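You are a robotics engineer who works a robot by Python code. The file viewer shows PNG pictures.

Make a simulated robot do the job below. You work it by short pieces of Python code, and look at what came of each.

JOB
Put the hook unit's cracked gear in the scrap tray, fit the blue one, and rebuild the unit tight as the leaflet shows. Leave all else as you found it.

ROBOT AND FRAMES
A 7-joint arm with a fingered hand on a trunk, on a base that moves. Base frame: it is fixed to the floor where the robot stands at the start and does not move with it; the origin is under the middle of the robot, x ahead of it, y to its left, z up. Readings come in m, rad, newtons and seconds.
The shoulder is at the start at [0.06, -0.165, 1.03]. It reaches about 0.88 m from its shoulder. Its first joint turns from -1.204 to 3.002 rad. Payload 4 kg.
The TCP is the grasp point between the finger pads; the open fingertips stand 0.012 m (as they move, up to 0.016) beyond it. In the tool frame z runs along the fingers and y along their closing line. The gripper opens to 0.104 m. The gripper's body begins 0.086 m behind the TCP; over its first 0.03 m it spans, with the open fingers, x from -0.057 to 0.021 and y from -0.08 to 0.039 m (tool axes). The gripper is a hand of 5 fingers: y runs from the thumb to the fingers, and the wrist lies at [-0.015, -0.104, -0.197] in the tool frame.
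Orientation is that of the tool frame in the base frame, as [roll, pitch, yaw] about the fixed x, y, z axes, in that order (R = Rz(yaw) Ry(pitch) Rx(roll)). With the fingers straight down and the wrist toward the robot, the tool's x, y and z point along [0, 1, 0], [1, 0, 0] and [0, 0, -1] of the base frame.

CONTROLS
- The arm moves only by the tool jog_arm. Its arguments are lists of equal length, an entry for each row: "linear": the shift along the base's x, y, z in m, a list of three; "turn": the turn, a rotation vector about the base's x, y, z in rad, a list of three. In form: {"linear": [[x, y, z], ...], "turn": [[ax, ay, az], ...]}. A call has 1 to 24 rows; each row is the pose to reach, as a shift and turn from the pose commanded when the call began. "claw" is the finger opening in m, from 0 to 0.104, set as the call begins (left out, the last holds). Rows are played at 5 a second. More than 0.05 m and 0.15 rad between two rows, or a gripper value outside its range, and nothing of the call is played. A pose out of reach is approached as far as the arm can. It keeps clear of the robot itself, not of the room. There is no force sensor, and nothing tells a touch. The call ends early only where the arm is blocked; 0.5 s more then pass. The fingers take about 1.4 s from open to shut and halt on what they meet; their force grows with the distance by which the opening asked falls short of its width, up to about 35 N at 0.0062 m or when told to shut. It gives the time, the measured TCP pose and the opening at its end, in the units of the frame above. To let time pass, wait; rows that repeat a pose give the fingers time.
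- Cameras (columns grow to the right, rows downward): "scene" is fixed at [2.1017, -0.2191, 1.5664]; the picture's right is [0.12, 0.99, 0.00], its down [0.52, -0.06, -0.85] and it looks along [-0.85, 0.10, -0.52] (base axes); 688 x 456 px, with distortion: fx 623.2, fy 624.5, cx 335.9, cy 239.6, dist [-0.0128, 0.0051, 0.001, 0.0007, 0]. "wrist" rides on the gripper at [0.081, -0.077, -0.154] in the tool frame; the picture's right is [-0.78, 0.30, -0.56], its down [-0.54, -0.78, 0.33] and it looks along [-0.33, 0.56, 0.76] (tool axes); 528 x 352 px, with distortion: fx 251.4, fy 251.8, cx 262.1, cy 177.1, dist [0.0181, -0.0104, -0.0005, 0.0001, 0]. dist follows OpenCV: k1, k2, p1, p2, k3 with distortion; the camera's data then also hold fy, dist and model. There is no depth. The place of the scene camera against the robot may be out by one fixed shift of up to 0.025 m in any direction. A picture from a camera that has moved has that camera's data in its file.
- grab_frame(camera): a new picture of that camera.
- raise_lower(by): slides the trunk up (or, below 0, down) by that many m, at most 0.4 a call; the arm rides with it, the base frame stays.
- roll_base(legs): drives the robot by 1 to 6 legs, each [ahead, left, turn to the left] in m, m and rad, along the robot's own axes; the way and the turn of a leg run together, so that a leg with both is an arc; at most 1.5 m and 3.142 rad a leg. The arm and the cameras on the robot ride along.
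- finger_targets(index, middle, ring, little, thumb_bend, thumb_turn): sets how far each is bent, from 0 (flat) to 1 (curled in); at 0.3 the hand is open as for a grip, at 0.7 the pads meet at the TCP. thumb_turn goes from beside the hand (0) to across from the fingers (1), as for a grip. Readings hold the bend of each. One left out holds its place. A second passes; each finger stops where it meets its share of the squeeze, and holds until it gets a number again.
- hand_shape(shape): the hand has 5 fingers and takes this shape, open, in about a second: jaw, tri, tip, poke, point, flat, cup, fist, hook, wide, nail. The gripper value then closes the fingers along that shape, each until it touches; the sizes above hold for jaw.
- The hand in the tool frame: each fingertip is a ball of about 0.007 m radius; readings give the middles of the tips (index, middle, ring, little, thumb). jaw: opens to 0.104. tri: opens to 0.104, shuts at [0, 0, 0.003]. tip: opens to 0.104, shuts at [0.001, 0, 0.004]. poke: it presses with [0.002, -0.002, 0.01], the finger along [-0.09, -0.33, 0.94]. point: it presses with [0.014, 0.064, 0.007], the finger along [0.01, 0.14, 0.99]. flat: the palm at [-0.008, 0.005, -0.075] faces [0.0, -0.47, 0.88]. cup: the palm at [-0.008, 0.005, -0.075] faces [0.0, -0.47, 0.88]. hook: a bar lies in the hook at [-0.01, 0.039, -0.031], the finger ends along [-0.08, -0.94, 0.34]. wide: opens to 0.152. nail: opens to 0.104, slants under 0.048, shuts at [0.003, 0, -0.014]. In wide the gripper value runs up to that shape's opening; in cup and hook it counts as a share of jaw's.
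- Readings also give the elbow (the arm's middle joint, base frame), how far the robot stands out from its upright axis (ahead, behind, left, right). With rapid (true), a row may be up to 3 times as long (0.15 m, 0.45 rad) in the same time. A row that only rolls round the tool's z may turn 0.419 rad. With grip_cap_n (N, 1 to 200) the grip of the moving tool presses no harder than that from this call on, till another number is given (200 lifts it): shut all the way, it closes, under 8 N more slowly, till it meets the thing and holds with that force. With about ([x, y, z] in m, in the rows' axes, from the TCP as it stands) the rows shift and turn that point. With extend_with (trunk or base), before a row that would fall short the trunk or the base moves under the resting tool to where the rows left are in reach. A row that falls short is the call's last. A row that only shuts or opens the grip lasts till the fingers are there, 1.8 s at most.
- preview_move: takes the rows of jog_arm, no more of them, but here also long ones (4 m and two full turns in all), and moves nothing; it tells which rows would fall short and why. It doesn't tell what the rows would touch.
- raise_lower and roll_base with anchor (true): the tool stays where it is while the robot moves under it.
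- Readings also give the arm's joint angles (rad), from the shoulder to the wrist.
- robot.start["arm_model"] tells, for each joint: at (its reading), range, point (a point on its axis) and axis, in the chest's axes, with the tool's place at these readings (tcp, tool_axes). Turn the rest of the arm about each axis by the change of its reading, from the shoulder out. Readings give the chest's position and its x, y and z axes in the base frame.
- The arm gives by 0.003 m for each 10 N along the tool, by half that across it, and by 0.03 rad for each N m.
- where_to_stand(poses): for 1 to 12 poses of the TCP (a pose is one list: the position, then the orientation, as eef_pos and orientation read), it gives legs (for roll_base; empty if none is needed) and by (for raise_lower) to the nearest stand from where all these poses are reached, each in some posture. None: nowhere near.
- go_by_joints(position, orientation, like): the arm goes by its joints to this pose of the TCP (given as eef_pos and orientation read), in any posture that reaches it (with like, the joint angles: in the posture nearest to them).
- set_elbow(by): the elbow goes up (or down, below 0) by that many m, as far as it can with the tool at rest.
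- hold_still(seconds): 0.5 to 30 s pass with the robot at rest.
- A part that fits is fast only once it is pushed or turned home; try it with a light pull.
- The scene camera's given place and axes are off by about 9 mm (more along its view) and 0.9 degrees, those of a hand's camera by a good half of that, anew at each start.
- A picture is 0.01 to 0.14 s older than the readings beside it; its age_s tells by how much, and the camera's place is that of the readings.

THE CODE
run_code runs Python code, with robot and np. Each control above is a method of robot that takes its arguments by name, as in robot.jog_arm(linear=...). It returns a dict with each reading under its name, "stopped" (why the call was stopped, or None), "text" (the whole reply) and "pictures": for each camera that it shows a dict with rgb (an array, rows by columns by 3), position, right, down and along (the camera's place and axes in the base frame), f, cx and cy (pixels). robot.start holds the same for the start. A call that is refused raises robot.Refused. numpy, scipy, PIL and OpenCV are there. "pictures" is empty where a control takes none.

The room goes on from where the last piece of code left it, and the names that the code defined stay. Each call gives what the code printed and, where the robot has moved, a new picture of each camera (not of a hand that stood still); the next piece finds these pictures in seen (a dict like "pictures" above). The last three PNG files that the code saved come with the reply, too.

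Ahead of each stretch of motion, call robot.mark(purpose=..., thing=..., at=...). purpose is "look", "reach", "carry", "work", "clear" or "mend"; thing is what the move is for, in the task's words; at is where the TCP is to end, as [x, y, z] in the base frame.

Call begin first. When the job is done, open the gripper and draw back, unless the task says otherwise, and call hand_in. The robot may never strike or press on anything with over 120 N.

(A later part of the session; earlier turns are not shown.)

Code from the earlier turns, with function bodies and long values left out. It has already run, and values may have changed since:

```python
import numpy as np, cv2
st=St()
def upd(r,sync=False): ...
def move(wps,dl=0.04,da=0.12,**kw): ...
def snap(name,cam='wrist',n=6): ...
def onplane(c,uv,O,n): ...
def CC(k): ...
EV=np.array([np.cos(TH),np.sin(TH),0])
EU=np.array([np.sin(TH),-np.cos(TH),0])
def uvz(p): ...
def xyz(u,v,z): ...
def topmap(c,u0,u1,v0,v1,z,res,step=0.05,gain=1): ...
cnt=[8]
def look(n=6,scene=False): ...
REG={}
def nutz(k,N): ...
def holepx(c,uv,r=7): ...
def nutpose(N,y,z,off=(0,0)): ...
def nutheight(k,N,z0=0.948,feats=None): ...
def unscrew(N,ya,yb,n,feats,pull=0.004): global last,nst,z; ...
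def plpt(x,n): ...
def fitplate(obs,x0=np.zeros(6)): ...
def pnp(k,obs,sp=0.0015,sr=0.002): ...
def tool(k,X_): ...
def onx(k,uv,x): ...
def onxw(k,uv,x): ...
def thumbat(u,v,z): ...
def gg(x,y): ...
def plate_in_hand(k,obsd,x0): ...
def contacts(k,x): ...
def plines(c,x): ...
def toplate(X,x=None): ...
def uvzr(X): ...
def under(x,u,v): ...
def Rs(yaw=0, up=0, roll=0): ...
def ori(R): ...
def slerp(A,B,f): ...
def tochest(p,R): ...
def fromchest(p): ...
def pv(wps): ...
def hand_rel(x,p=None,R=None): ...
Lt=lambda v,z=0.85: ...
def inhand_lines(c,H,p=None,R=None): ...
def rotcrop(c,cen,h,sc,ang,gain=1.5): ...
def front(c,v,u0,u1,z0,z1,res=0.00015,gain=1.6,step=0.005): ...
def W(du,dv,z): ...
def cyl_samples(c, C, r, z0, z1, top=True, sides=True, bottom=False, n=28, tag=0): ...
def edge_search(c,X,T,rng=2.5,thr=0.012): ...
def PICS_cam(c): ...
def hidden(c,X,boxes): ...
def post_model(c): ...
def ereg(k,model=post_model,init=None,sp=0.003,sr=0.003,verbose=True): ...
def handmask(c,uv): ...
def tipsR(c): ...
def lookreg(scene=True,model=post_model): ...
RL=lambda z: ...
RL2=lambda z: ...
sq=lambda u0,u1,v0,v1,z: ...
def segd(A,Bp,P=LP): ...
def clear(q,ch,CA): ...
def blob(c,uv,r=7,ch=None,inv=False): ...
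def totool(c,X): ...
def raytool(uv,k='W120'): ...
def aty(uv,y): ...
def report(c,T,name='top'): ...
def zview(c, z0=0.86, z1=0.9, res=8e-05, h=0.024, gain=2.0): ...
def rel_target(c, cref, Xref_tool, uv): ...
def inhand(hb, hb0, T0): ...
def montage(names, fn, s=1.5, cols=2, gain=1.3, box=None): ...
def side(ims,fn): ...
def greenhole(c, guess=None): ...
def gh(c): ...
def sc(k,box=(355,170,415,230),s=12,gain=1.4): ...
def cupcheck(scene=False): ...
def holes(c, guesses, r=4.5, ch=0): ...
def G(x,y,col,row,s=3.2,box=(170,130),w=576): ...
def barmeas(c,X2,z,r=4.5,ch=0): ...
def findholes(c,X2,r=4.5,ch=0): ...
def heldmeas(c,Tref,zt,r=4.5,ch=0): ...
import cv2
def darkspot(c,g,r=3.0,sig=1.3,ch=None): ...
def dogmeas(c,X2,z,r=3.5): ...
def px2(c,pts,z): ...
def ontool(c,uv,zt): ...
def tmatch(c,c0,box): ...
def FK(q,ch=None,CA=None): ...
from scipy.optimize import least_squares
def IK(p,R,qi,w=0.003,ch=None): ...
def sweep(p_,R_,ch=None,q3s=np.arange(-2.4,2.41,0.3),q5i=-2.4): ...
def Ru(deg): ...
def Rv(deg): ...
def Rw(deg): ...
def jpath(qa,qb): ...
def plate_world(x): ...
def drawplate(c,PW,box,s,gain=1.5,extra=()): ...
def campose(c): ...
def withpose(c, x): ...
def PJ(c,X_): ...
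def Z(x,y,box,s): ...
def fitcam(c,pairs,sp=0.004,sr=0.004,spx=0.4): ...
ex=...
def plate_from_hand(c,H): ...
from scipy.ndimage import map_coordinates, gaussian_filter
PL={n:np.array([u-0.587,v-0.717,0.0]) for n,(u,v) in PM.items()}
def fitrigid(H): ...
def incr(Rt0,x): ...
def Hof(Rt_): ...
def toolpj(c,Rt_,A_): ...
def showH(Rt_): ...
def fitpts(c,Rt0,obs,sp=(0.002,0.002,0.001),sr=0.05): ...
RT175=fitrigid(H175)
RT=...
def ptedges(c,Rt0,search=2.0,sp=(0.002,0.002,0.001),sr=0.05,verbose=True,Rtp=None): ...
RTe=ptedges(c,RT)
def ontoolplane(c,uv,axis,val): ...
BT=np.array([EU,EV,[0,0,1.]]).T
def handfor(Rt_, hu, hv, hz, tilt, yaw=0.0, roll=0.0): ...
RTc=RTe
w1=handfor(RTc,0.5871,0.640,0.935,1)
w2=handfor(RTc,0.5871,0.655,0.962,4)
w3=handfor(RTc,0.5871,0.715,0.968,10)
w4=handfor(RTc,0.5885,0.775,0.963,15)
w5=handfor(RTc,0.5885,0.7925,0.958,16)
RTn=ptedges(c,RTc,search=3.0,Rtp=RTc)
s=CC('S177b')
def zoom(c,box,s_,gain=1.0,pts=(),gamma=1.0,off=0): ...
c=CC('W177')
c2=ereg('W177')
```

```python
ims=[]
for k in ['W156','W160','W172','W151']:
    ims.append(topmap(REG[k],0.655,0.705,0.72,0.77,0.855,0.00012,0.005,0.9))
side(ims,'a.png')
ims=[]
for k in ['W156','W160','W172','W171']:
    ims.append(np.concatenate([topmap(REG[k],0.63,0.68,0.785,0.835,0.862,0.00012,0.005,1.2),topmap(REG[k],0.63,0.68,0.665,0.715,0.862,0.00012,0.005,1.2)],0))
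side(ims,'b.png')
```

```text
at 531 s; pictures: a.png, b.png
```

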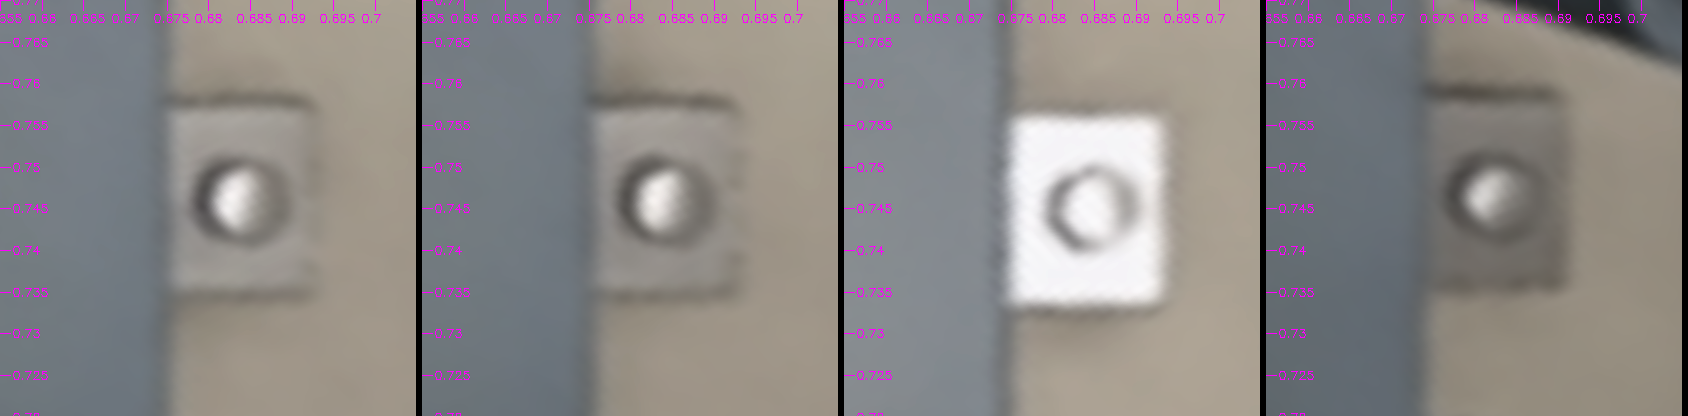

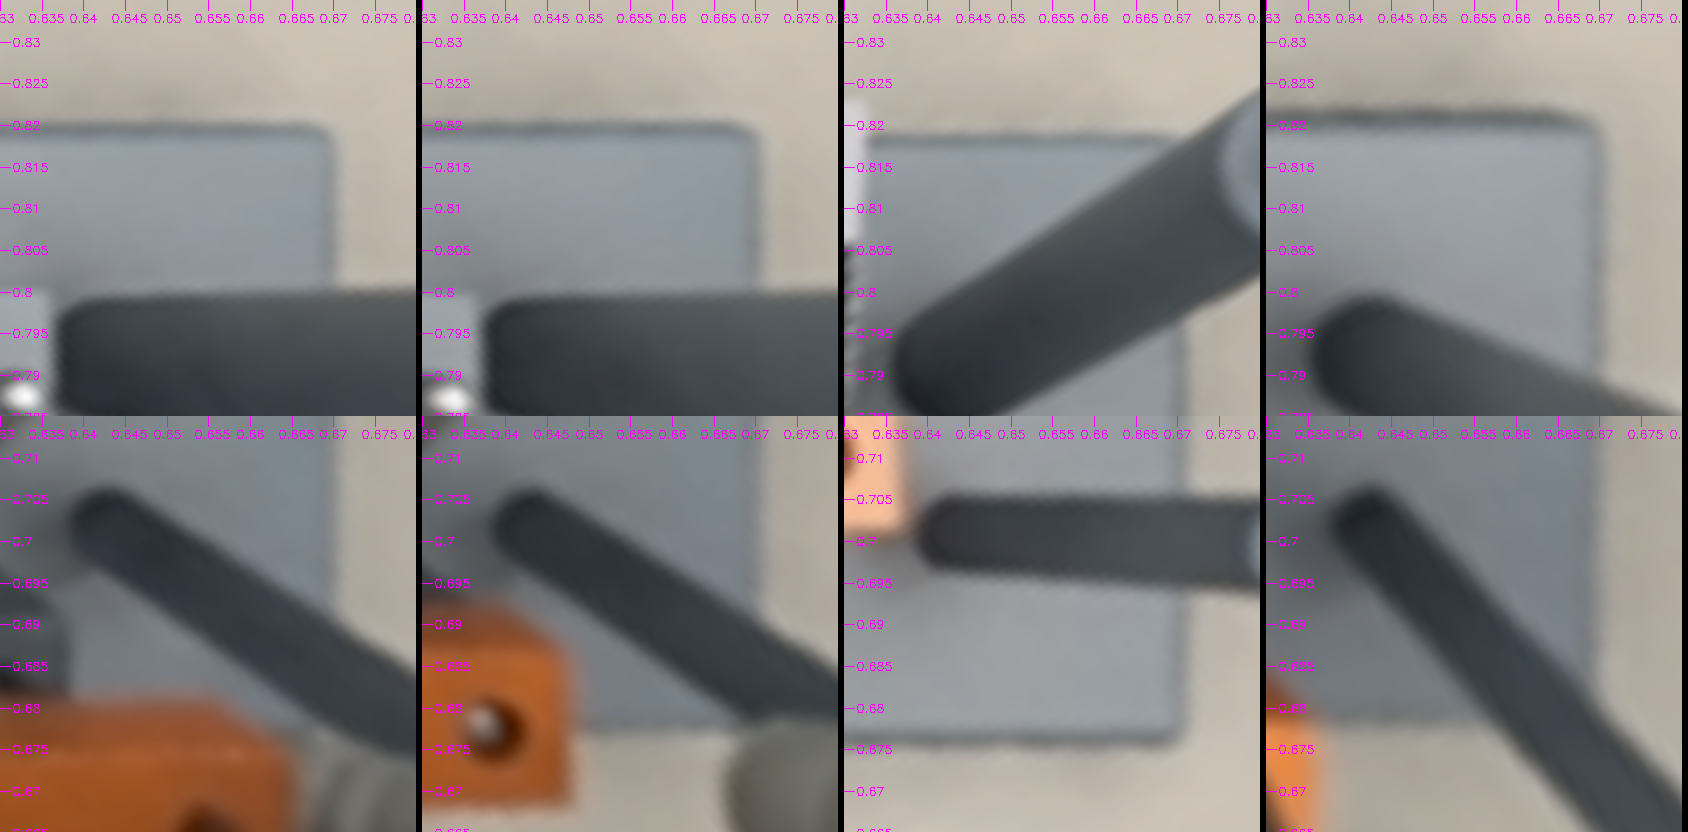

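```python
UM={'postF':xyz(0.643,0.7012,0.9313),'screw':xyz(0.685,0.7452,0.8535),'barhole':xyz(0.5995,0.7098,0.929),'baseFR':xyz(0.6697,0.8187,0.861),'baseNR':xyz(0.6693,0.6777,0.8612),'tab1':xyz(0.6935,0.7342,0.853),'barBR':xyz(0.6063,0.7168,0.929)}
b4=(175,40)
U177={'postF':Z(502,719,b4,8),'screw':Z(240,407,b4,8),'barhole':Z(773,1011,b4,8),'baseFR':Z(72,798,b4,8),'baseNR':Z(624,101,b4,8),'tab1':Z(234,289,b4,8),'barBR':Z(688,1008,b4,8)}
c=CC('W177')
d177=fitcam(c,[(UM[n],U177[n]) for n in U177],sr=0.005)
def platereport(d_,Rt_):
    PWn=plate_from_hand(d_,Hof(Rt_)); hl,hr=uvz(PWn['hL']),uvz(PWn['hR'])
    b_=uvz(PWn['cFL'])-uvz(PWn['cNL'])
    print('hL',np.round(hl,4),'err',np.round((hl[:2]-[0.531,0.7917])*1000,1),'hR',np.round(hr,4),'err',np.round((hr[:2]-[0.6432,0.7918])*1000,1),'tilt',round(np.degrees(np.arctan2(-b_[2],b_[1])),1))
    return hl,hr
platereport(d177,RTn)
def scene_samples(s,PWn,search=1.6):
    I=gaussian_filter(s['rgb'].astype(float).mean(2),0.4); S_=[]
    for quad,sg in [(('cFL','cFR','cNR','cNL'),1),(('sFL','sFR','sNR','sNL'),-1),(('wFL','wFR','wNR','wNL'),-1)]:
        cen=PJ(s,np.mean([PWn[n] for n in quad],0))[0]
        for i in range(4):
            a,b=quad[i],quad[(i+1)%4]; n_=24 if sg>0 else 6
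            for t_ in np.linspace(0.06 if sg>0 else 0.2,0.94 if sg>0 else 0.8,n_):
                if a+b=='cNRcNL' and 0.25<t_<0.72: continue
                if a+b=='wNRwNL' and t_<0.4: continue
                X0=PWn[a]+(PWn[b]-PWn[a])*t_; u0_,u1_=PJ(s,[X0,X0+(PWn[b]-PWn[a])*0.01])
                tg=(u1_-u0_)/np.linalg.norm(u1_-u0_); nr=np.array([-tg[1],tg[0]])
                if nr@(u0_-cen)*sg<0: nr=-nr      # away from the metal
                ss=np.arange(-search,search+0.01,0.05)
                def prof(o_): return np.mean([map_coordinates(I,[u0_[1]+(ss+o_)*nr[1]+w_*tg[1],u0_[0]+(ss+o_)*nr[0]+w_*tg[0]],order=3) for w_ in(-0.7,0,0.7)],0)
                g_=prof(-0.4)-prof(0.4); j=np.argmax(g_)
                if 0<j<len(ss)-1 and g_[j]>14: S_.append((PL[a]+(PL[b]-PL[a])*t_,u0_+ss[j]*nr,nr,a+b))
    return S_
def joint(c,Rt_,marks,s,x0=None,wm=1.0,ws=1.0,sr=0.005,verbose=True):
    X_=np.array([UM[n] for n in marks]); U_=np.array(list(marks.values())); x=np.zeros(7) if x0 is None else x0.copy()
    for it in range(3):
        d_=withpose(c,x[:6]); S_=scene_samples(s,plate_from_hand(d_,Hof(Rt_)),search=2.0 if it==0 else 1.4)
        A_=np.array([q_[0] for q_ in S_])@Rt_[0].T+Rt_[1]; Us=np.array([q_[1] for q_ in S_]); Ns=np.array([q_[2] for q_ in S_])
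        def rs(x):
            d_=withpose(c,x[:6]); return ((PJ(s,A_@d_['Rr'].T+d_['tcpr'])-Us)*Ns).sum(1)+x[6]*1000
        def f_(x):
            d_=withpose(c,x[:6])
            return np.r_[wm*((PJ(d_,X_)-U_)/0.5).ravel(),ws*rs(x)/0.7,x[:3]/0.006,x[3:6]/sr,x[6]]
        s_=least_squares(f_,x,x_scale=1e-3,loss='soft_l1'); x=s_.x
    d_=withpose(c,x[:6]); res=rs(x)
    if verbose:
        print('tcp',np.round(uvz(d_['tcpr']),4),'x',np.round(x*1000,1),'marks',np.round(PJ(d_,X_)-U_,1).tolist())
        print({k:round(float(np.median([r_ for r_,q_ in zip(res,S_) if q_[3]==k])),2) for k in sorted(set(q_[3] for q_ in S_))})
    platereport(d_,Rt_); return d_,x
x0_=np.r_[BT.T@(d177['tcpr']-c['tcpc']),0,0,0,0]
print('scene only'); dS,xS=joint(c,RTn,U177,s,x0_,wm=0.05)
print('joint'); dJ,xJ=joint(c,RTn,U177,s,x0_)
side([drawplate(s,plate_from_hand(dJ,Hof(RTn)),(335,148,435,218),15,gain=1.0,extra=ex[:2]+ex[6:8])],'b.png')
```

```text
tcp [0.5858 0.7203 0.973 ] dx [ 0.9 -1.1 -3.   4.   2.   1.2] sd [0.5 0.9 1.1 4.3 4.2 3.5] res [[-0.0, -0.5], [0.2, -1.4], [0.2, 0.2], [0.1, 1.4], [0.0, 0.9], [-0.4, -0.1], [-0.1, -0.2]]
hL [0.53   0.7938 0.9552] err [-1.   2.1] hR [0.6422 0.7935 0.9566] err [-1.   1.7] tilt 16.2
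scene only
tcp [0.5873 0.7203 0.974 ] x [ 2.4 -1.1 -2.   1.2  7.1  3.6  0. ] marks [[1.6, 0.1], [0.9, -1.0], [1.4, 0.5], [0.6, 1.6], [1.0, 1.6], [0.4, 0.4], [1.1, 0.1]]
{'cFLcFR': -0.04, 'cFRcNR': -0.1, 'cNLcFL': 0.03, 'cNRcNL': -0.05, 'sFLsFR': 0.27, 'sFRsNR': -0.15, 'sNLsFL': 0.05, 'sNRsNL': 0.43, 'wFLwFR': 0.05, 'wFRwNR': -0.05, 'wNLwFL': -0.1, 'wNRwNL': -0.12}
hL [0.5312 0.7936 0.9563] err [0.2 1.9] hR [0.6434 0.7936 0.9571] err [0.2 1.8] tilt 16.3
joint
tcp [0.5864 0.7199 0.9734] x [ 1.5 -1.6 -2.5  5.   7.   2.6  0. ] marks [[0.2, 0.0], [0.1, -1.3], [0.3, 0.5], [-0.0, 1.3], [-0.0, 1.2], [-0.6, 0.1], [0.0, 0.1]]
{'cFLcFR': -0.06, 'cFRcNR': -0.13, 'cNLcFL': 0.07, 'cNRcNL': -0.18, 'sFLsFR': 0.3, 'sFRsNR': -0.03, 'sNLsFL': -0.03, 'sNRsNL': 0.49, 'wFLwFR': 0.02, 'wFRwNR': 0.02, 'wNLwFL': -0.15, 'wNRwNL': -0.0}
hL [0.5304 0.7933 0.956 ] err [-0.6  1.6] hR [0.6426 0.7931 0.9568] err [-0.6  1.3] tilt 16.1
at 531 s; pictures: b.png
```

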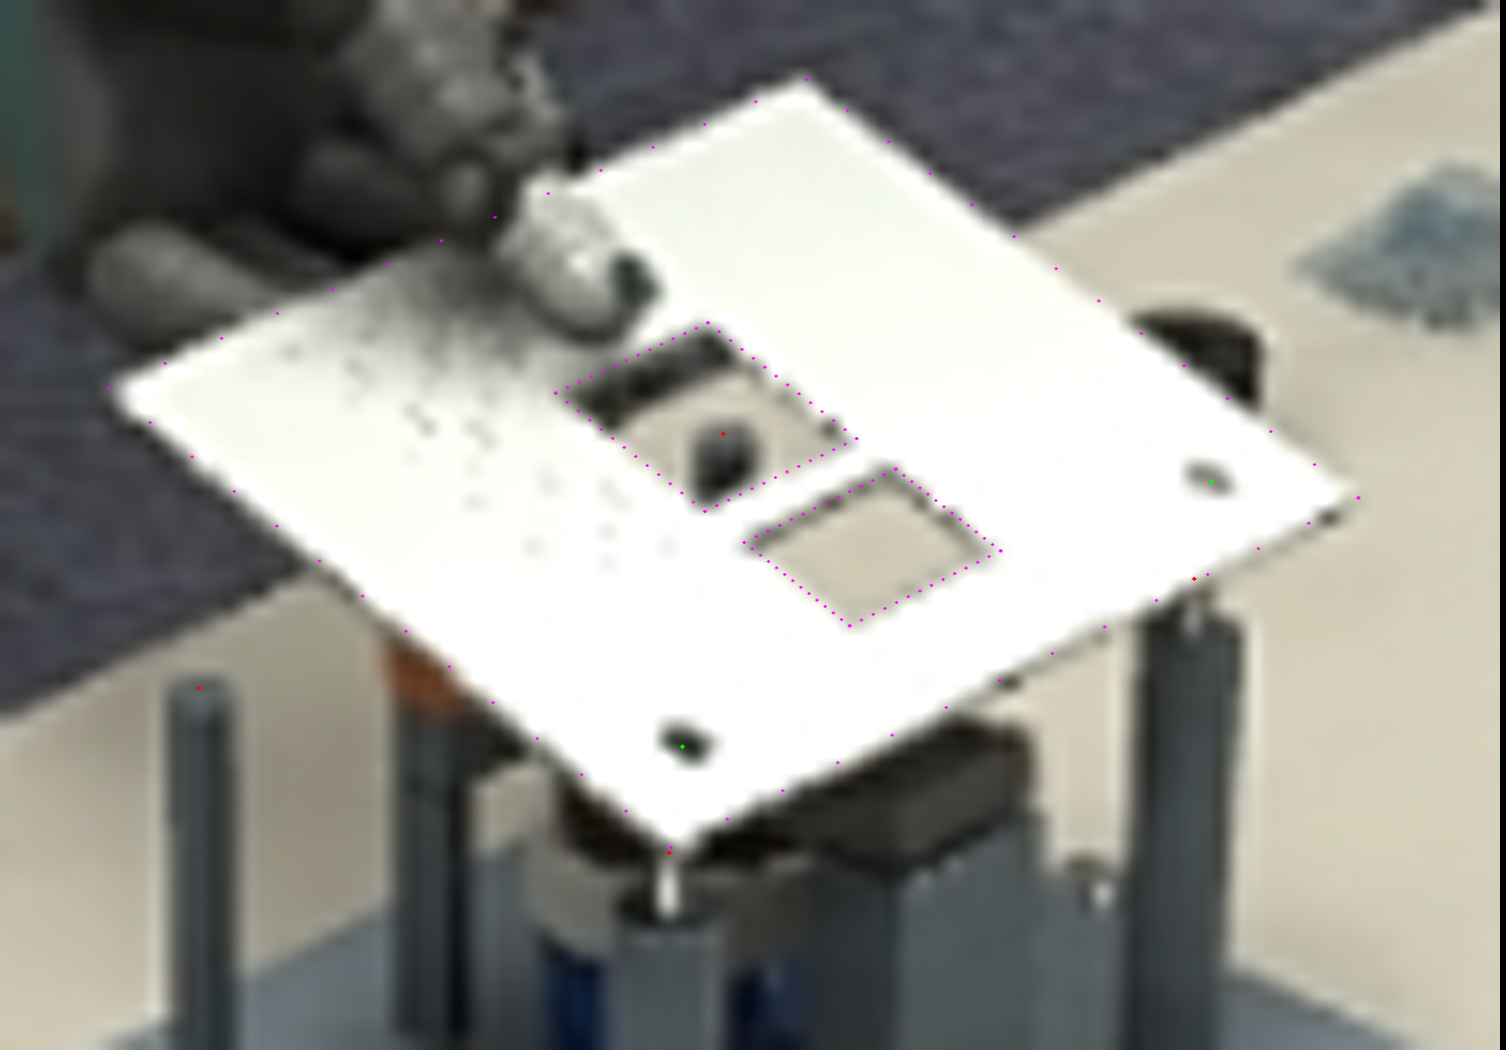

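```python
def holemid(d_,Rt_):
    H=Hof(Rt_); return d_['tcpr']+d_['Rr']@(H['hL']+H['hR'])/2
def nudge(du,dv,dz,Q=np.eye(3),Rt_=None):
    H=Hof(Rt_ or RTn); hm=st.R@(H['hL']+H['hR'])/2
    return st.p+EU*du+EV*dv+np.array([0,0,dz])+hm-Q@hm, Q@st.R
def trackmarks(c,cref,Uref,dref,dguess):
    out={}
    a=cref['rgb'].astype(np.float32).mean(2); b=c['rgb'].astype(np.float32).mean(2)
    for n,u_ in Uref.items():
        h_=7; S=5; m=6
        X0=UM[n]; J0=np.array([(PJ(dref,X0+e_*0.002)[0]-PJ(dref,X0)[0]) for e_ in (EU,EV)]).T; J1=np.array([(PJ(dguess,X0+e_*0.002)[0]-PJ(dguess,X0)[0]) for e_ in (EU,EV)]).T
        Aff=J0@np.linalg.inv(J1); g_=PJ(dguess,X0)[0]+u_-PJ(dref,X0)[0]
        yy,xx=np.mgrid[-h_*S:h_*S+1,-h_*S:h_*S+1]/S
        t=map_coordinates(a,[u_[1]+Aff[1,0]*xx+Aff[1,1]*yy,u_[0]+Aff[0,0]*xx+Aff[0,1]*yy],order=3).astype(np.float32)
        yy,xx=np.mgrid[-(h_+m)*S:(h_+m)*S+1,-(h_+m)*S:(h_+m)*S+1]/S
        s_=map_coordinates(b,[g_[1]+yy,g_[0]+xx],order=3).astype(np.float32)
        R_=cv2.matchTemplate(s_,t,cv2.TM_CCOEFF_NORMED); j=np.unravel_index(np.argmax(R_),R_.shape)
        if R_.max()>0.85: out[n]=g_+np.array([j[1]/S-m,j[0]/S-m])
    return out
def platecheck(Rt_prev,xprev,show=True):
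    c=look(n=10,scene=False); k=cnt[0]; c=CC('W%d'%k)
    snap('S%d'%k,'scene',14); s=CC('S%d'%k)
    Rt_=ptedges(c,Rt_prev,search=3.0,Rtp=Rt_prev)
    mk=trackmarks(c,CC('W177'),U177,dJ,withpose(c,xprev[:6])); print(list(mk))
    d1=fitcam(c,[(UM[n],mk[n]) for n in mk],sr=0.005); platereport(d1,Rt_)
    x0_=np.r_[BT.T@(d1['tcpr']-c['tcpc']),0,0,0,0]
    print('scene'); joint(c,Rt_,mk,s,x0_,wm=0.05,verbose=False)
    print('joint'); d_,x=joint(c,Rt_,mk,s,x0_)
    if show:
        side([drawplate(d_,plate_from_hand(d_,Hof(Rt_)),(140,120,360,290),6,gain=1.8,extra=ex[:2])],'a.png')
        side([zoom(s,(335,152,435,222),15,1.0,ex[:2])],'b.png')
    return Rt_,d_,x
w_=nudge(0.0005,-0.0011,-0.0115,Rv(0.4))
r=move([((st.p+w_[0])/2+EU*0.00025-EV*0.00055,w_[1]),w_])
RTn,dN,xN=platecheck(RTn,xJ)
```

```text
t 531.9 stop None pos [0.9267, -0.018, 0.9632] err mm [-1.8 -0.5 -0.2] rot err [0.001 0.002 0.003] gap 0.0002 q [0.775, 1.023, -1.393, 1.808, 0.271, -0.848, -1.906] elbow [0.7473, -0.4003, 1.2352] chest [0.3202, -0.1789, 1.3733]
W178 cmd [0.589  0.718  0.9634] eef-cmd [-0.7 -1.7 -0.2] cam-cmd [-3.4  0.9 -0.6] rot [-3.  1.  1.] gap 0.0002 tips [0.0084, 0.0047, 0.0039] [0.0, -0.0068, 0.0024]
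{'cFLcFR': (40, -0.03), 'cFLcNL': (23, -0.02), 'cFRcNR': (24, 0.01), 'cNRcNL': (34, 0.03)} mad 0.06
roll(right down) 3.02 droop 4.98 yaw -1.47 origin [-0.  -4.   0.7] hL [-54.4  -0.5  76.6] hR [57.7  5.5 73.8]
['screw', 'baseFR', 'baseNR', 'tab1', 'barBR']
tcp [0.5863 0.719  0.9612] dx [ 0.6  0.1 -1.6  0.3  1.  -0.7] sd [0.5 0.9 1.1 4.  4.3 3.7] res [[0.2, -1.6], [0.1, 1.3], [0.1, 0.5], [-0.4, -0.3], [-0.1, -0.1]]
hL [0.5306 0.7924 0.9432] err [-0.4  0.7] hR [0.6428 0.7918 0.944 ] err [-0.4  0. ] tilt 16.6
scene
hL [0.532  0.7914 0.9447] err [ 1.  -0.3] hR [0.6442 0.7915 0.9447] err [ 1.  -0.3] tilt 16.5
joint
tcp [0.5874 0.7179 0.9616] x [ 1.7 -1.  -1.2  5.8  9.3  3.6  0. ] marks [[0.2, -1.3], [-0.0, 1.2], [0.2, 1.3], [-0.4, 0.1], [0.1, 0.8]]
{'cFLcFR': -0.09, 'cFRcNR': -0.07, 'cNLcFL': 0.11, 'cNRcNL': -0.09, 'sFLsFR': 0.21, 'sFRsNR': -0.06, 'sNLsFL': 0.01, 'sNRsNL': 0.54, 'wFLwFR': -0.11, 'wFRwNR': 0.06, 'wNLwFL': -0.39, 'wNRwNL': 0.27}
hL [0.5313 0.7912 0.9444] err [ 0.3 -0.5] hR [0.6435 0.7911 0.9443] err [ 0.3 -0.7] tilt 16.3
at 532 s; pictures: scene, wrist, a.png, b.png
```

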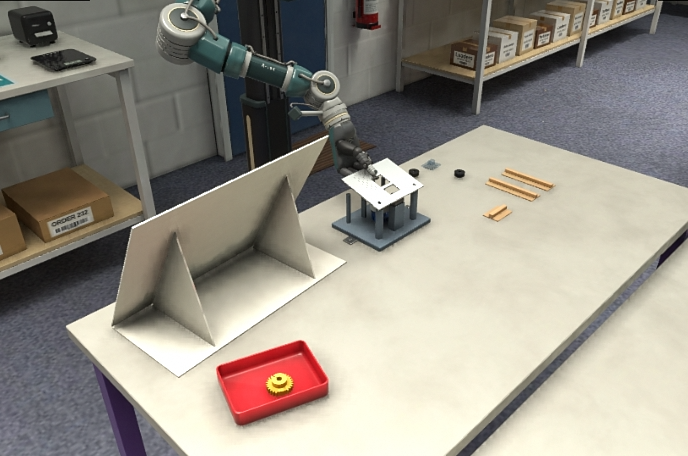

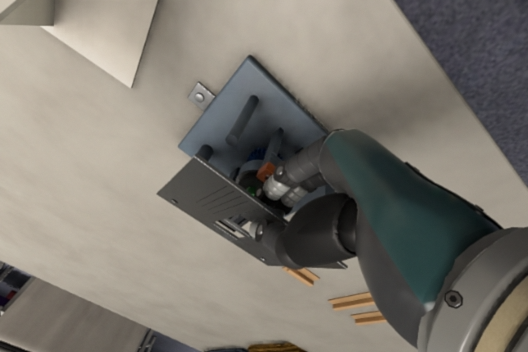

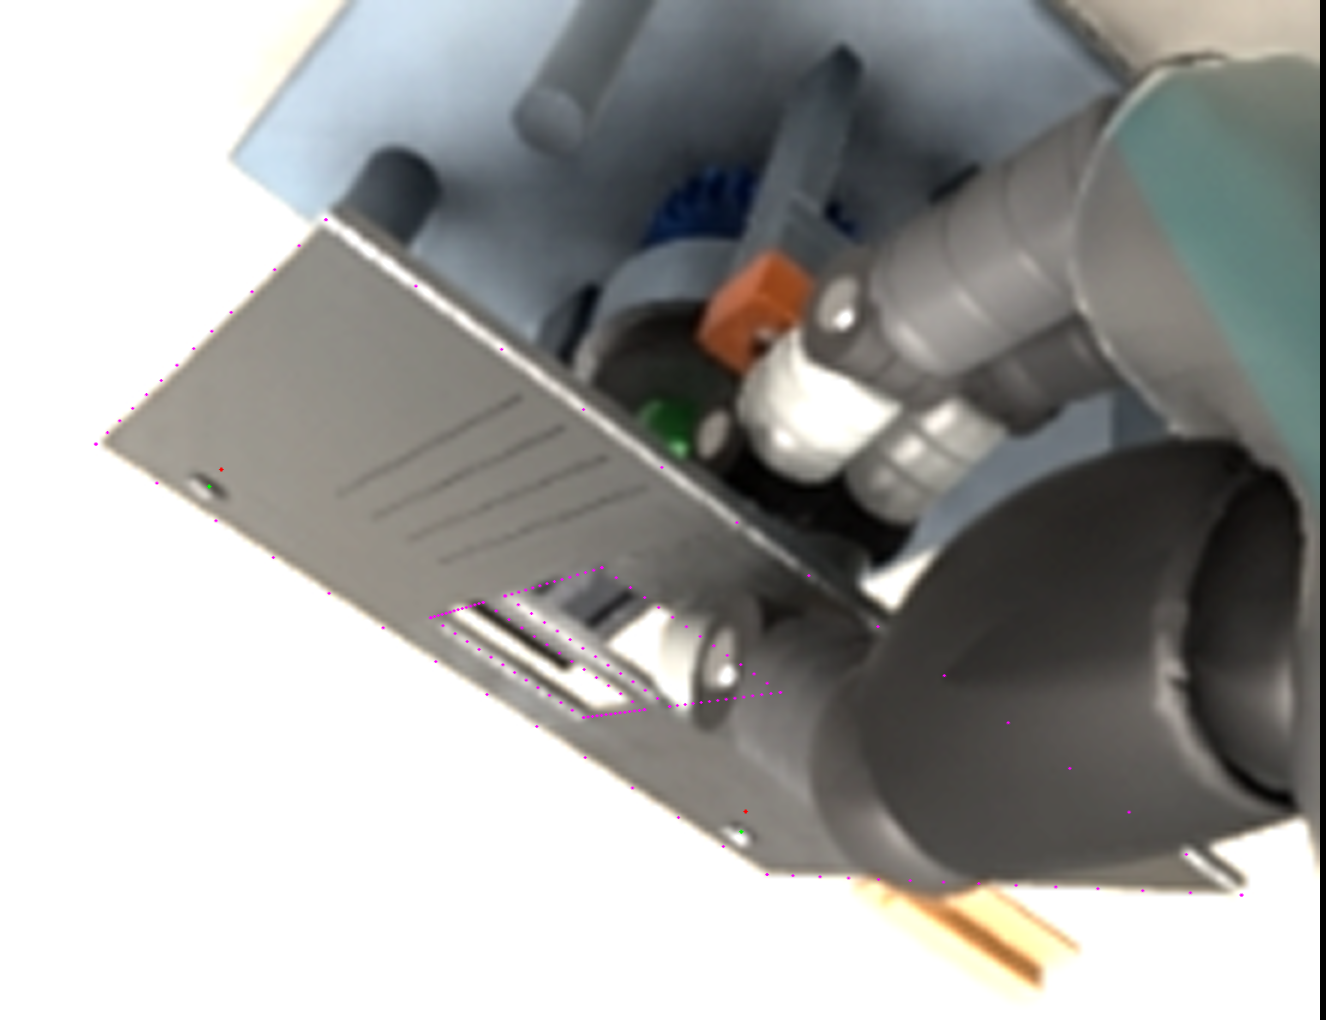

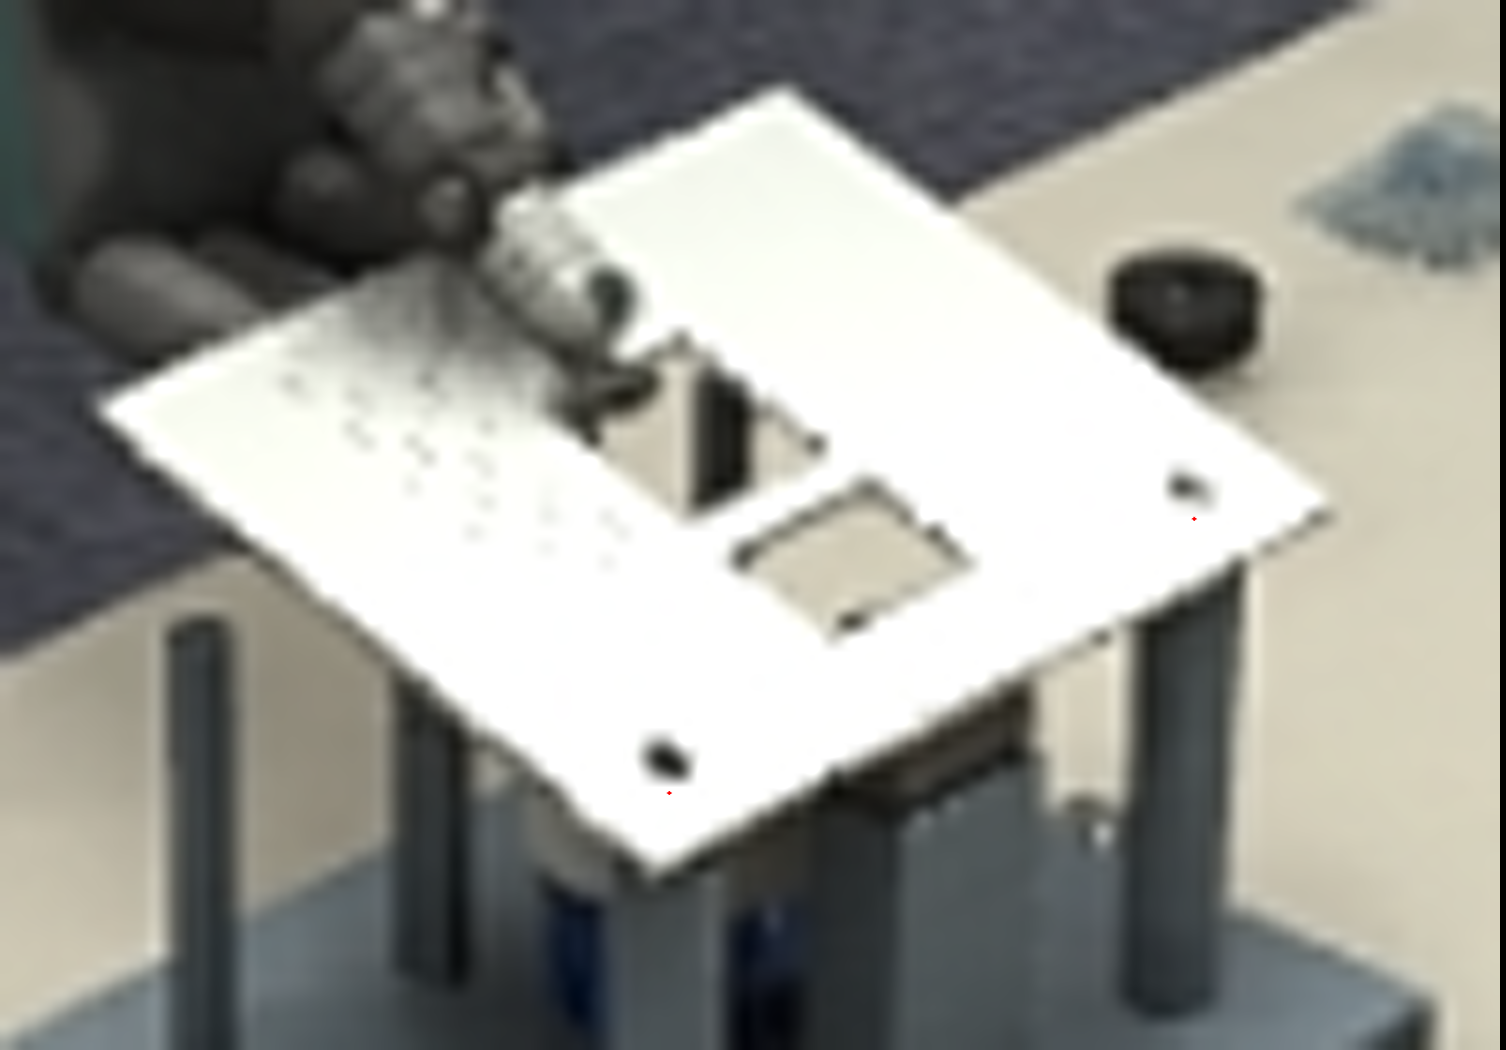

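```python
wa=nudge(-0.0002,0.0008,-0.001); wb=nudge(-0.0002,0.0008,-0.0032); wc=nudge(-0.0002,0.0008,-0.0055)
r=move([wa,wb,wc])
RTn,dN,xN=platecheck(RTn,xN)
```

```text
t 532.4 stop None pos [0.9305, -0.0169, 0.9581] err mm [ 1.5 -0.   0.2] rot err [-0.002  0.002  0.002] gap 0.0002 q [0.77, 1.012, -1.393, 1.792, 0.26, -0.841, -1.902] elbow [0.75, -0.396, 1.234] chest [0.3203, -0.1787, 1.3733]
W179 cmd [0.5888 0.7188 0.9579] eef-cmd [1.  1.2 0.2] cam-cmd [-3.4  1.5 -0.3] rot [-1.  1.  2.] gap 0.0002 tips [0.0084, 0.0047, 0.0039] [0.0, -0.0068, 0.0024]
{'cFLcFR': (40, -0.02), 'cFLcNL': (23, -0.03), 'cFRcNR': (24, -0.03), 'cNRcNL': (34, 0.04)} mad 0.07
roll(right down) 3.05 droop 4.63 yaw -1.58 origin [ 0.  -4.1  0.5] hL [-54.1  -1.1  76.5] hR [57.9  4.9 73.5]
['screw', 'baseFR', 'baseNR', 'tab1', 'barBR']
tcp [0.5859 0.7201 0.957 ] dx [ 0.5 -0.2 -0.6 -1.8  1.6 -0.7] sd [0.5 1.  1.1 4.5 4.4 3.8] res [[0.3, -1.8], [0.2, 1.2], [0.0, 0.6], [-0.3, -0.6], [-0.1, 0.0]]
hL [0.5305 0.7935 0.9392] err [-0.5  1.8] hR [0.6427 0.7926 0.9402] err [-0.5  0.8] tilt 16.5
scene
hL [0.5313 0.7926 0.9396] err [0.3 0.9] hR [0.6435 0.7924 0.9399] err [0.3 0.6] tilt 16.2
joint
tcp [0.5869 0.7193 0.9565] x [ 1.5 -1.  -1.   4.3  8.4  3.3  0. ] marks [[0.2, -1.4], [0.1, 1.3], [0.2, 1.4], [-0.5, -0.2], [0.1, 1.4]]
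{'cFLcFR': -0.09, 'cFRcNR': -0.02, 'cNLcFL': 0.08, 'cNRcNL': -0.02, 'sFLsFR': -0.07, 'sFRsNR': 0.03, 'sNLsFL': 0.06, 'sNRsNL': 0.43, 'wFLwFR': -0.02, 'wFRwNR': 0.16, 'wNLwFL': -0.22, 'wNRwNL': -0.17}
hL [0.5311 0.7927 0.9395] err [0.1 1. ] hR [0.6433 0.7922 0.9397] err [0.1 0.4] tilt 16.2
at 532 s; pictures: scene, wrist, a.png, b.png
```

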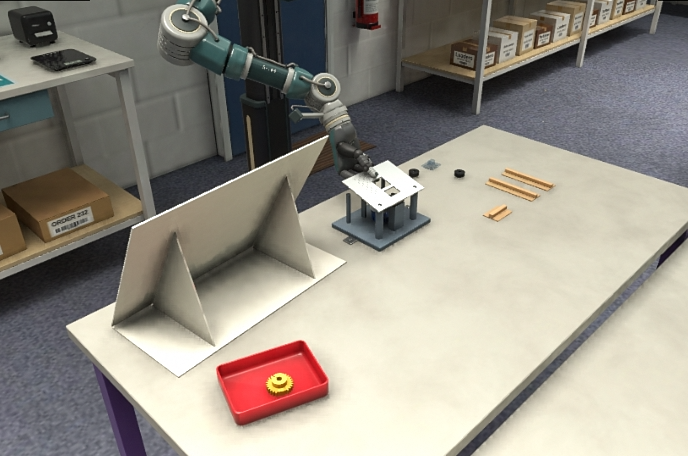

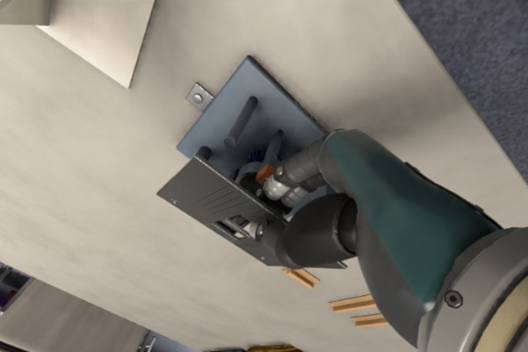

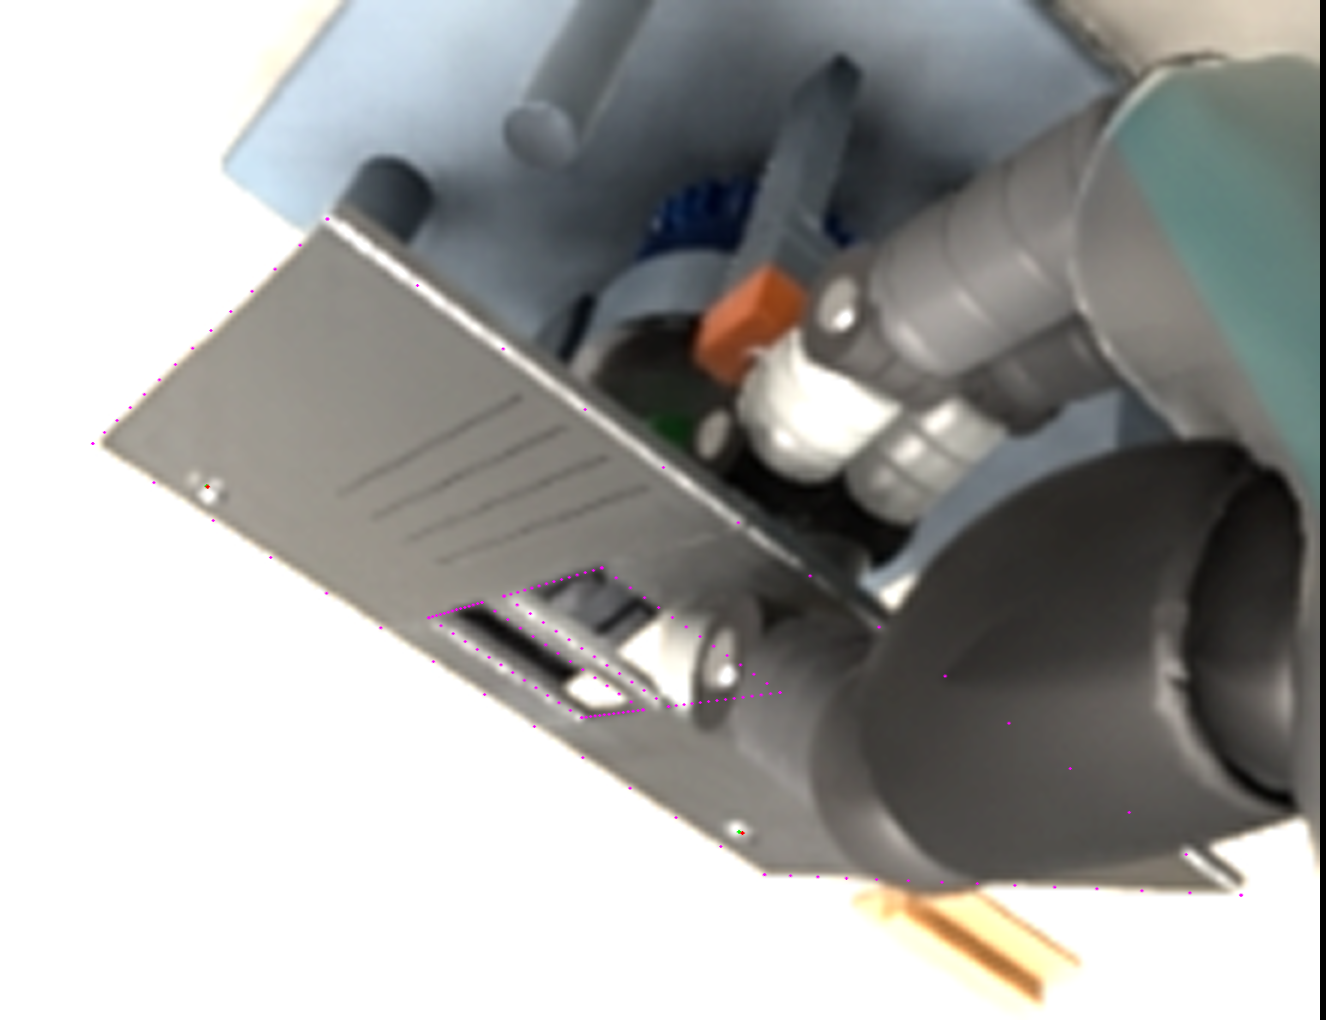

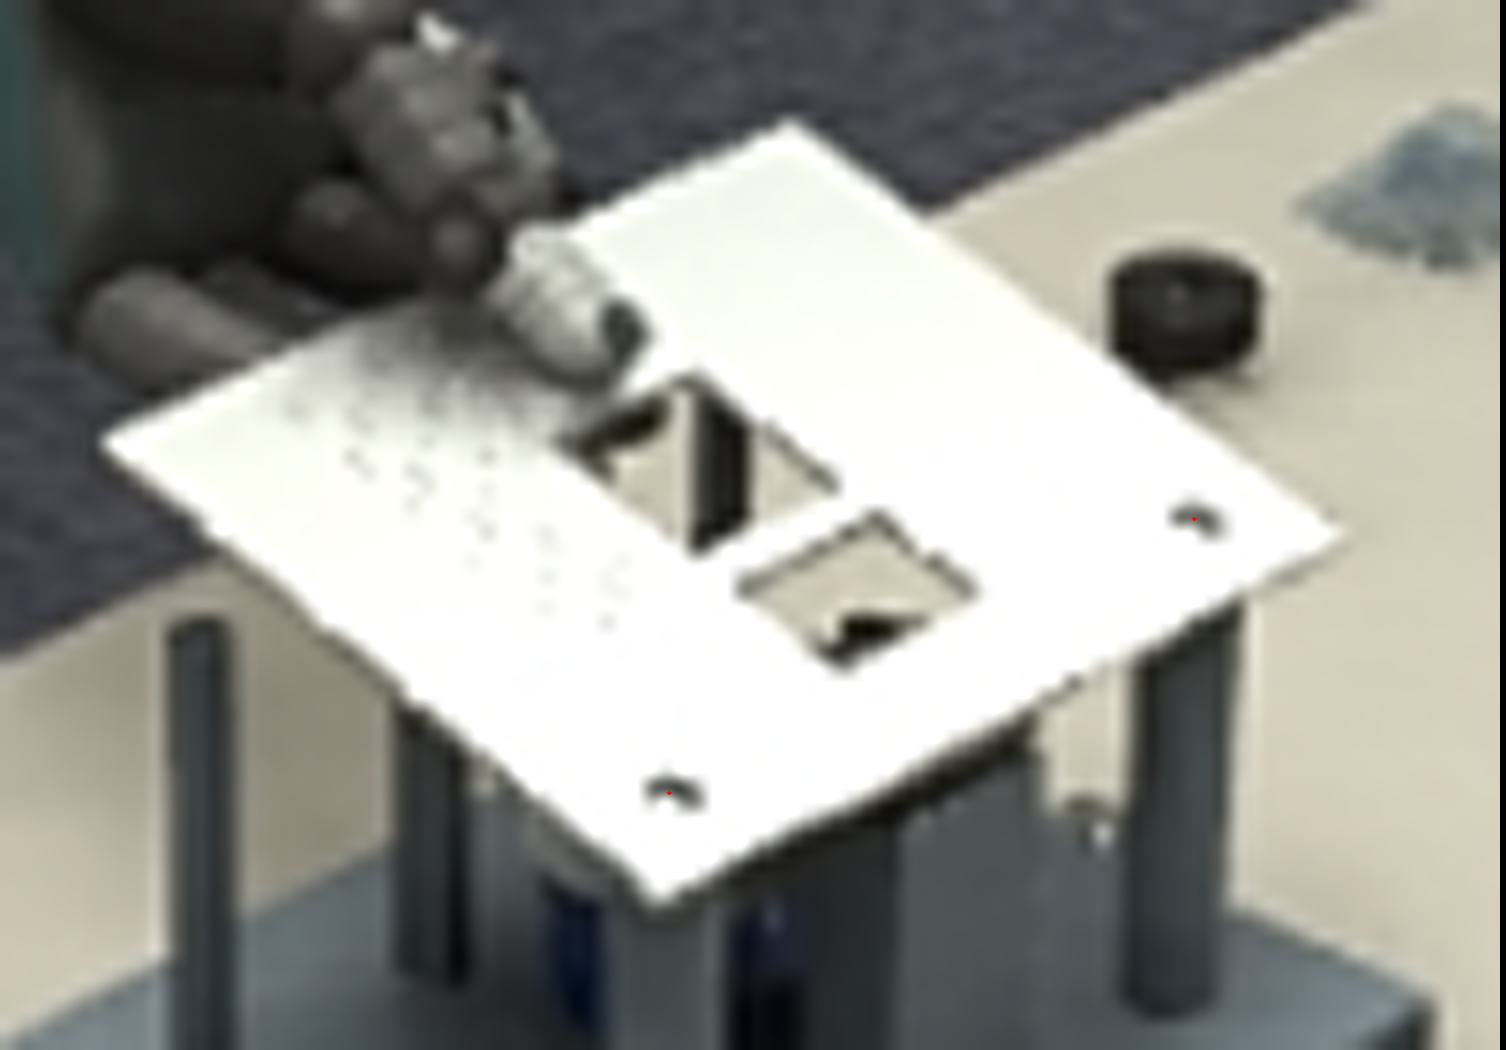

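```python
wa=nudge(0,-0.0003,-0.0016); wb=nudge(0,-0.0003,-0.0032)
r=move([wa,wb])
RTn,dN,xN=platecheck(RTn,xN,show=False)
hl,hr=platereport(dN,RTn)
if max(hl[2],hr[2])<0.9383:
    r=robot.finger_targets(thumb_bend=0.56); upd(r,False)
    print(r['bend'], np.round(np.array(r['fingertips'])*1000,1).tolist())
    c=look(n=10,scene=False); k=cnt[0]; c=CC('W%d'%k); snap('S%d'%k,'scene',14); s=CC('S%d'%k)
    side([zoom(c,(140,120,360,290),6,1.8)],'a.png')
    side([zoom(s,(335,152,435,222),15,1.0,ex[:2])],'b.png')
```

```text
t 532.9 stop None pos [0.9291, -0.016, 0.9578] err mm [0.3 1.  3.1] rot err [ 0.002 -0.001  0.003] gap 0.0002 q [0.766, 1.011, -1.393, 1.787, 0.255, -0.836, -1.899] elbow [0.7497, -0.4011, 1.2305] chest [0.3191, -0.1805, 1.3714]
W180 cmd [0.5888 0.7185 0.9547] eef-cmd [-0.6  0.9  3.1] cam-cmd [-2.6  2.4  2.3] rot [1. 1. 1.] gap 0.0002 tips [0.0084, 0.0047, 0.0039] [0.0, -0.0068, 0.0024]
{'cFLcFR': (40, -0.03), 'cFLcNL': (23, -0.03), 'cFRcNR': (24, -0.02), 'cNRcNL': (35, -0.02)} mad 0.07
roll(right down) 4.24 droop 3.61 yaw -1.35 origin [ 0.4 -4.2  0.9] hL [-54.   -3.7  76.8] hR [57.8  4.6 74.2]
['screw', 'baseFR', 'baseNR', 'tab1', 'barBR']
tcp [0.5859 0.7194 0.9557] dx [-0.2 -1.4 -1.2 -1.4  1.1 -0.4] sd [0.5 1.  1.1 4.4 4.3 3.7] res [[0.3, -1.7], [0.2, 1.2], [0.0, 0.6], [-0.4, -0.6], [-0.1, -0.0]]
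hL [0.5304 0.7937 0.9409] err [-0.6  2. ] hR [0.6426 0.7929 0.9394] err [-0.6  1.1] tilt 15.2
scene
hL [0.5316 0.7931 0.9415] err [0.6 1.4] hR [0.6438 0.7928 0.9397] err [0.6 1. ] tilt 15.0
joint
tcp [0.5868 0.7187 0.9556] x [ 0.6 -2.2 -1.4  2.2  5.7  2.5  0. ] marks [[0.2, -1.3], [0.1, 1.5], [0.1, 1.5], [-0.4, -0.1], [0.0, 1.0]]
{'cFLcFR': -0.18, 'cFRcNR': -0.05, 'cNLcFL': 0.12, 'cNRcNL': -0.03, 'sFLsFR': 0.1, 'sFRsNR': 0.05, 'sNLsFL': -0.03, 'sNRsNL': 0.42, 'wFLwFR': -0.23, 'wFRwNR': 0.25, 'wNLwFL': -0.1, 'wNRwNL': -0.15}
hL [0.5309 0.7928 0.9412] err [-0.1  1.1] hR [0.6431 0.7924 0.9392] err [-0.1  0.6] tilt 15.0
hL [0.5309 0.7928 0.9412] err [-0.1  1.1] hR [0.6431 0.7924 0.9392] err [-0.1  0.6] tilt 15.0
at 533 s; pictures: scene, wrist
```

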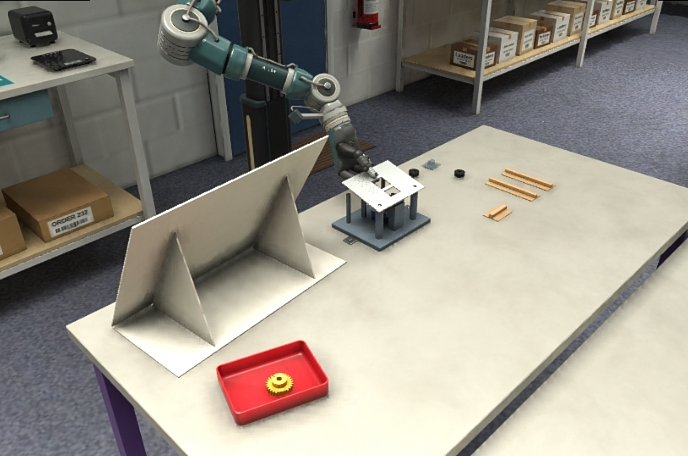

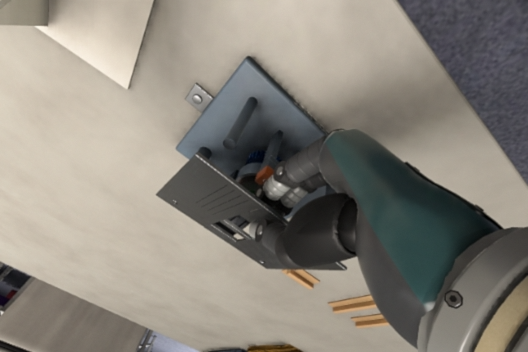

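```python
c=CC('W180'); s=CC('S180')
side([zoom(CC('W179'),(230,125,340,225),7,1.8),zoom(c,(230,125,340,225),7,1.8)],'a.png')
side([zoom(s,(330,145,435,222),14,1.0,ex[:2])],'b.png')
side([zoom(CC('W179'),(160,185,200,220),18,1.5),zoom(c,(160,185,200,220),18,1.5)],'c.png')
print(np.round(np.array(st.r['fingertips'])*1000,1).tolist(), st.r['bend'])
tp=[uvz(dN['tcpr']+dN['Rr']@np.array(t_)) for t_ in st.r['fingertips']]; print(np.round(tp,4))
```

```text
[[8.4, 4.7, 3.9], [-8.2, 2.6, 3.8], [-25.0, -3.1, -65.2], [-36.9, -4.7, -70.2], [0.0, -6.8, 2.4]] [0.71, 0.71, 1.0, 1.0, 0.69, 1.0]
[[0.5953 0.7218 0.9506]
 [0.5786 0.7216 0.9519]
 [0.5631 0.6546 0.9703]
 [0.5512 0.6496 0.9722]
 [0.5863 0.7223 0.9618]]
at 533 s; pictures: a.png, b.png, c.png
```

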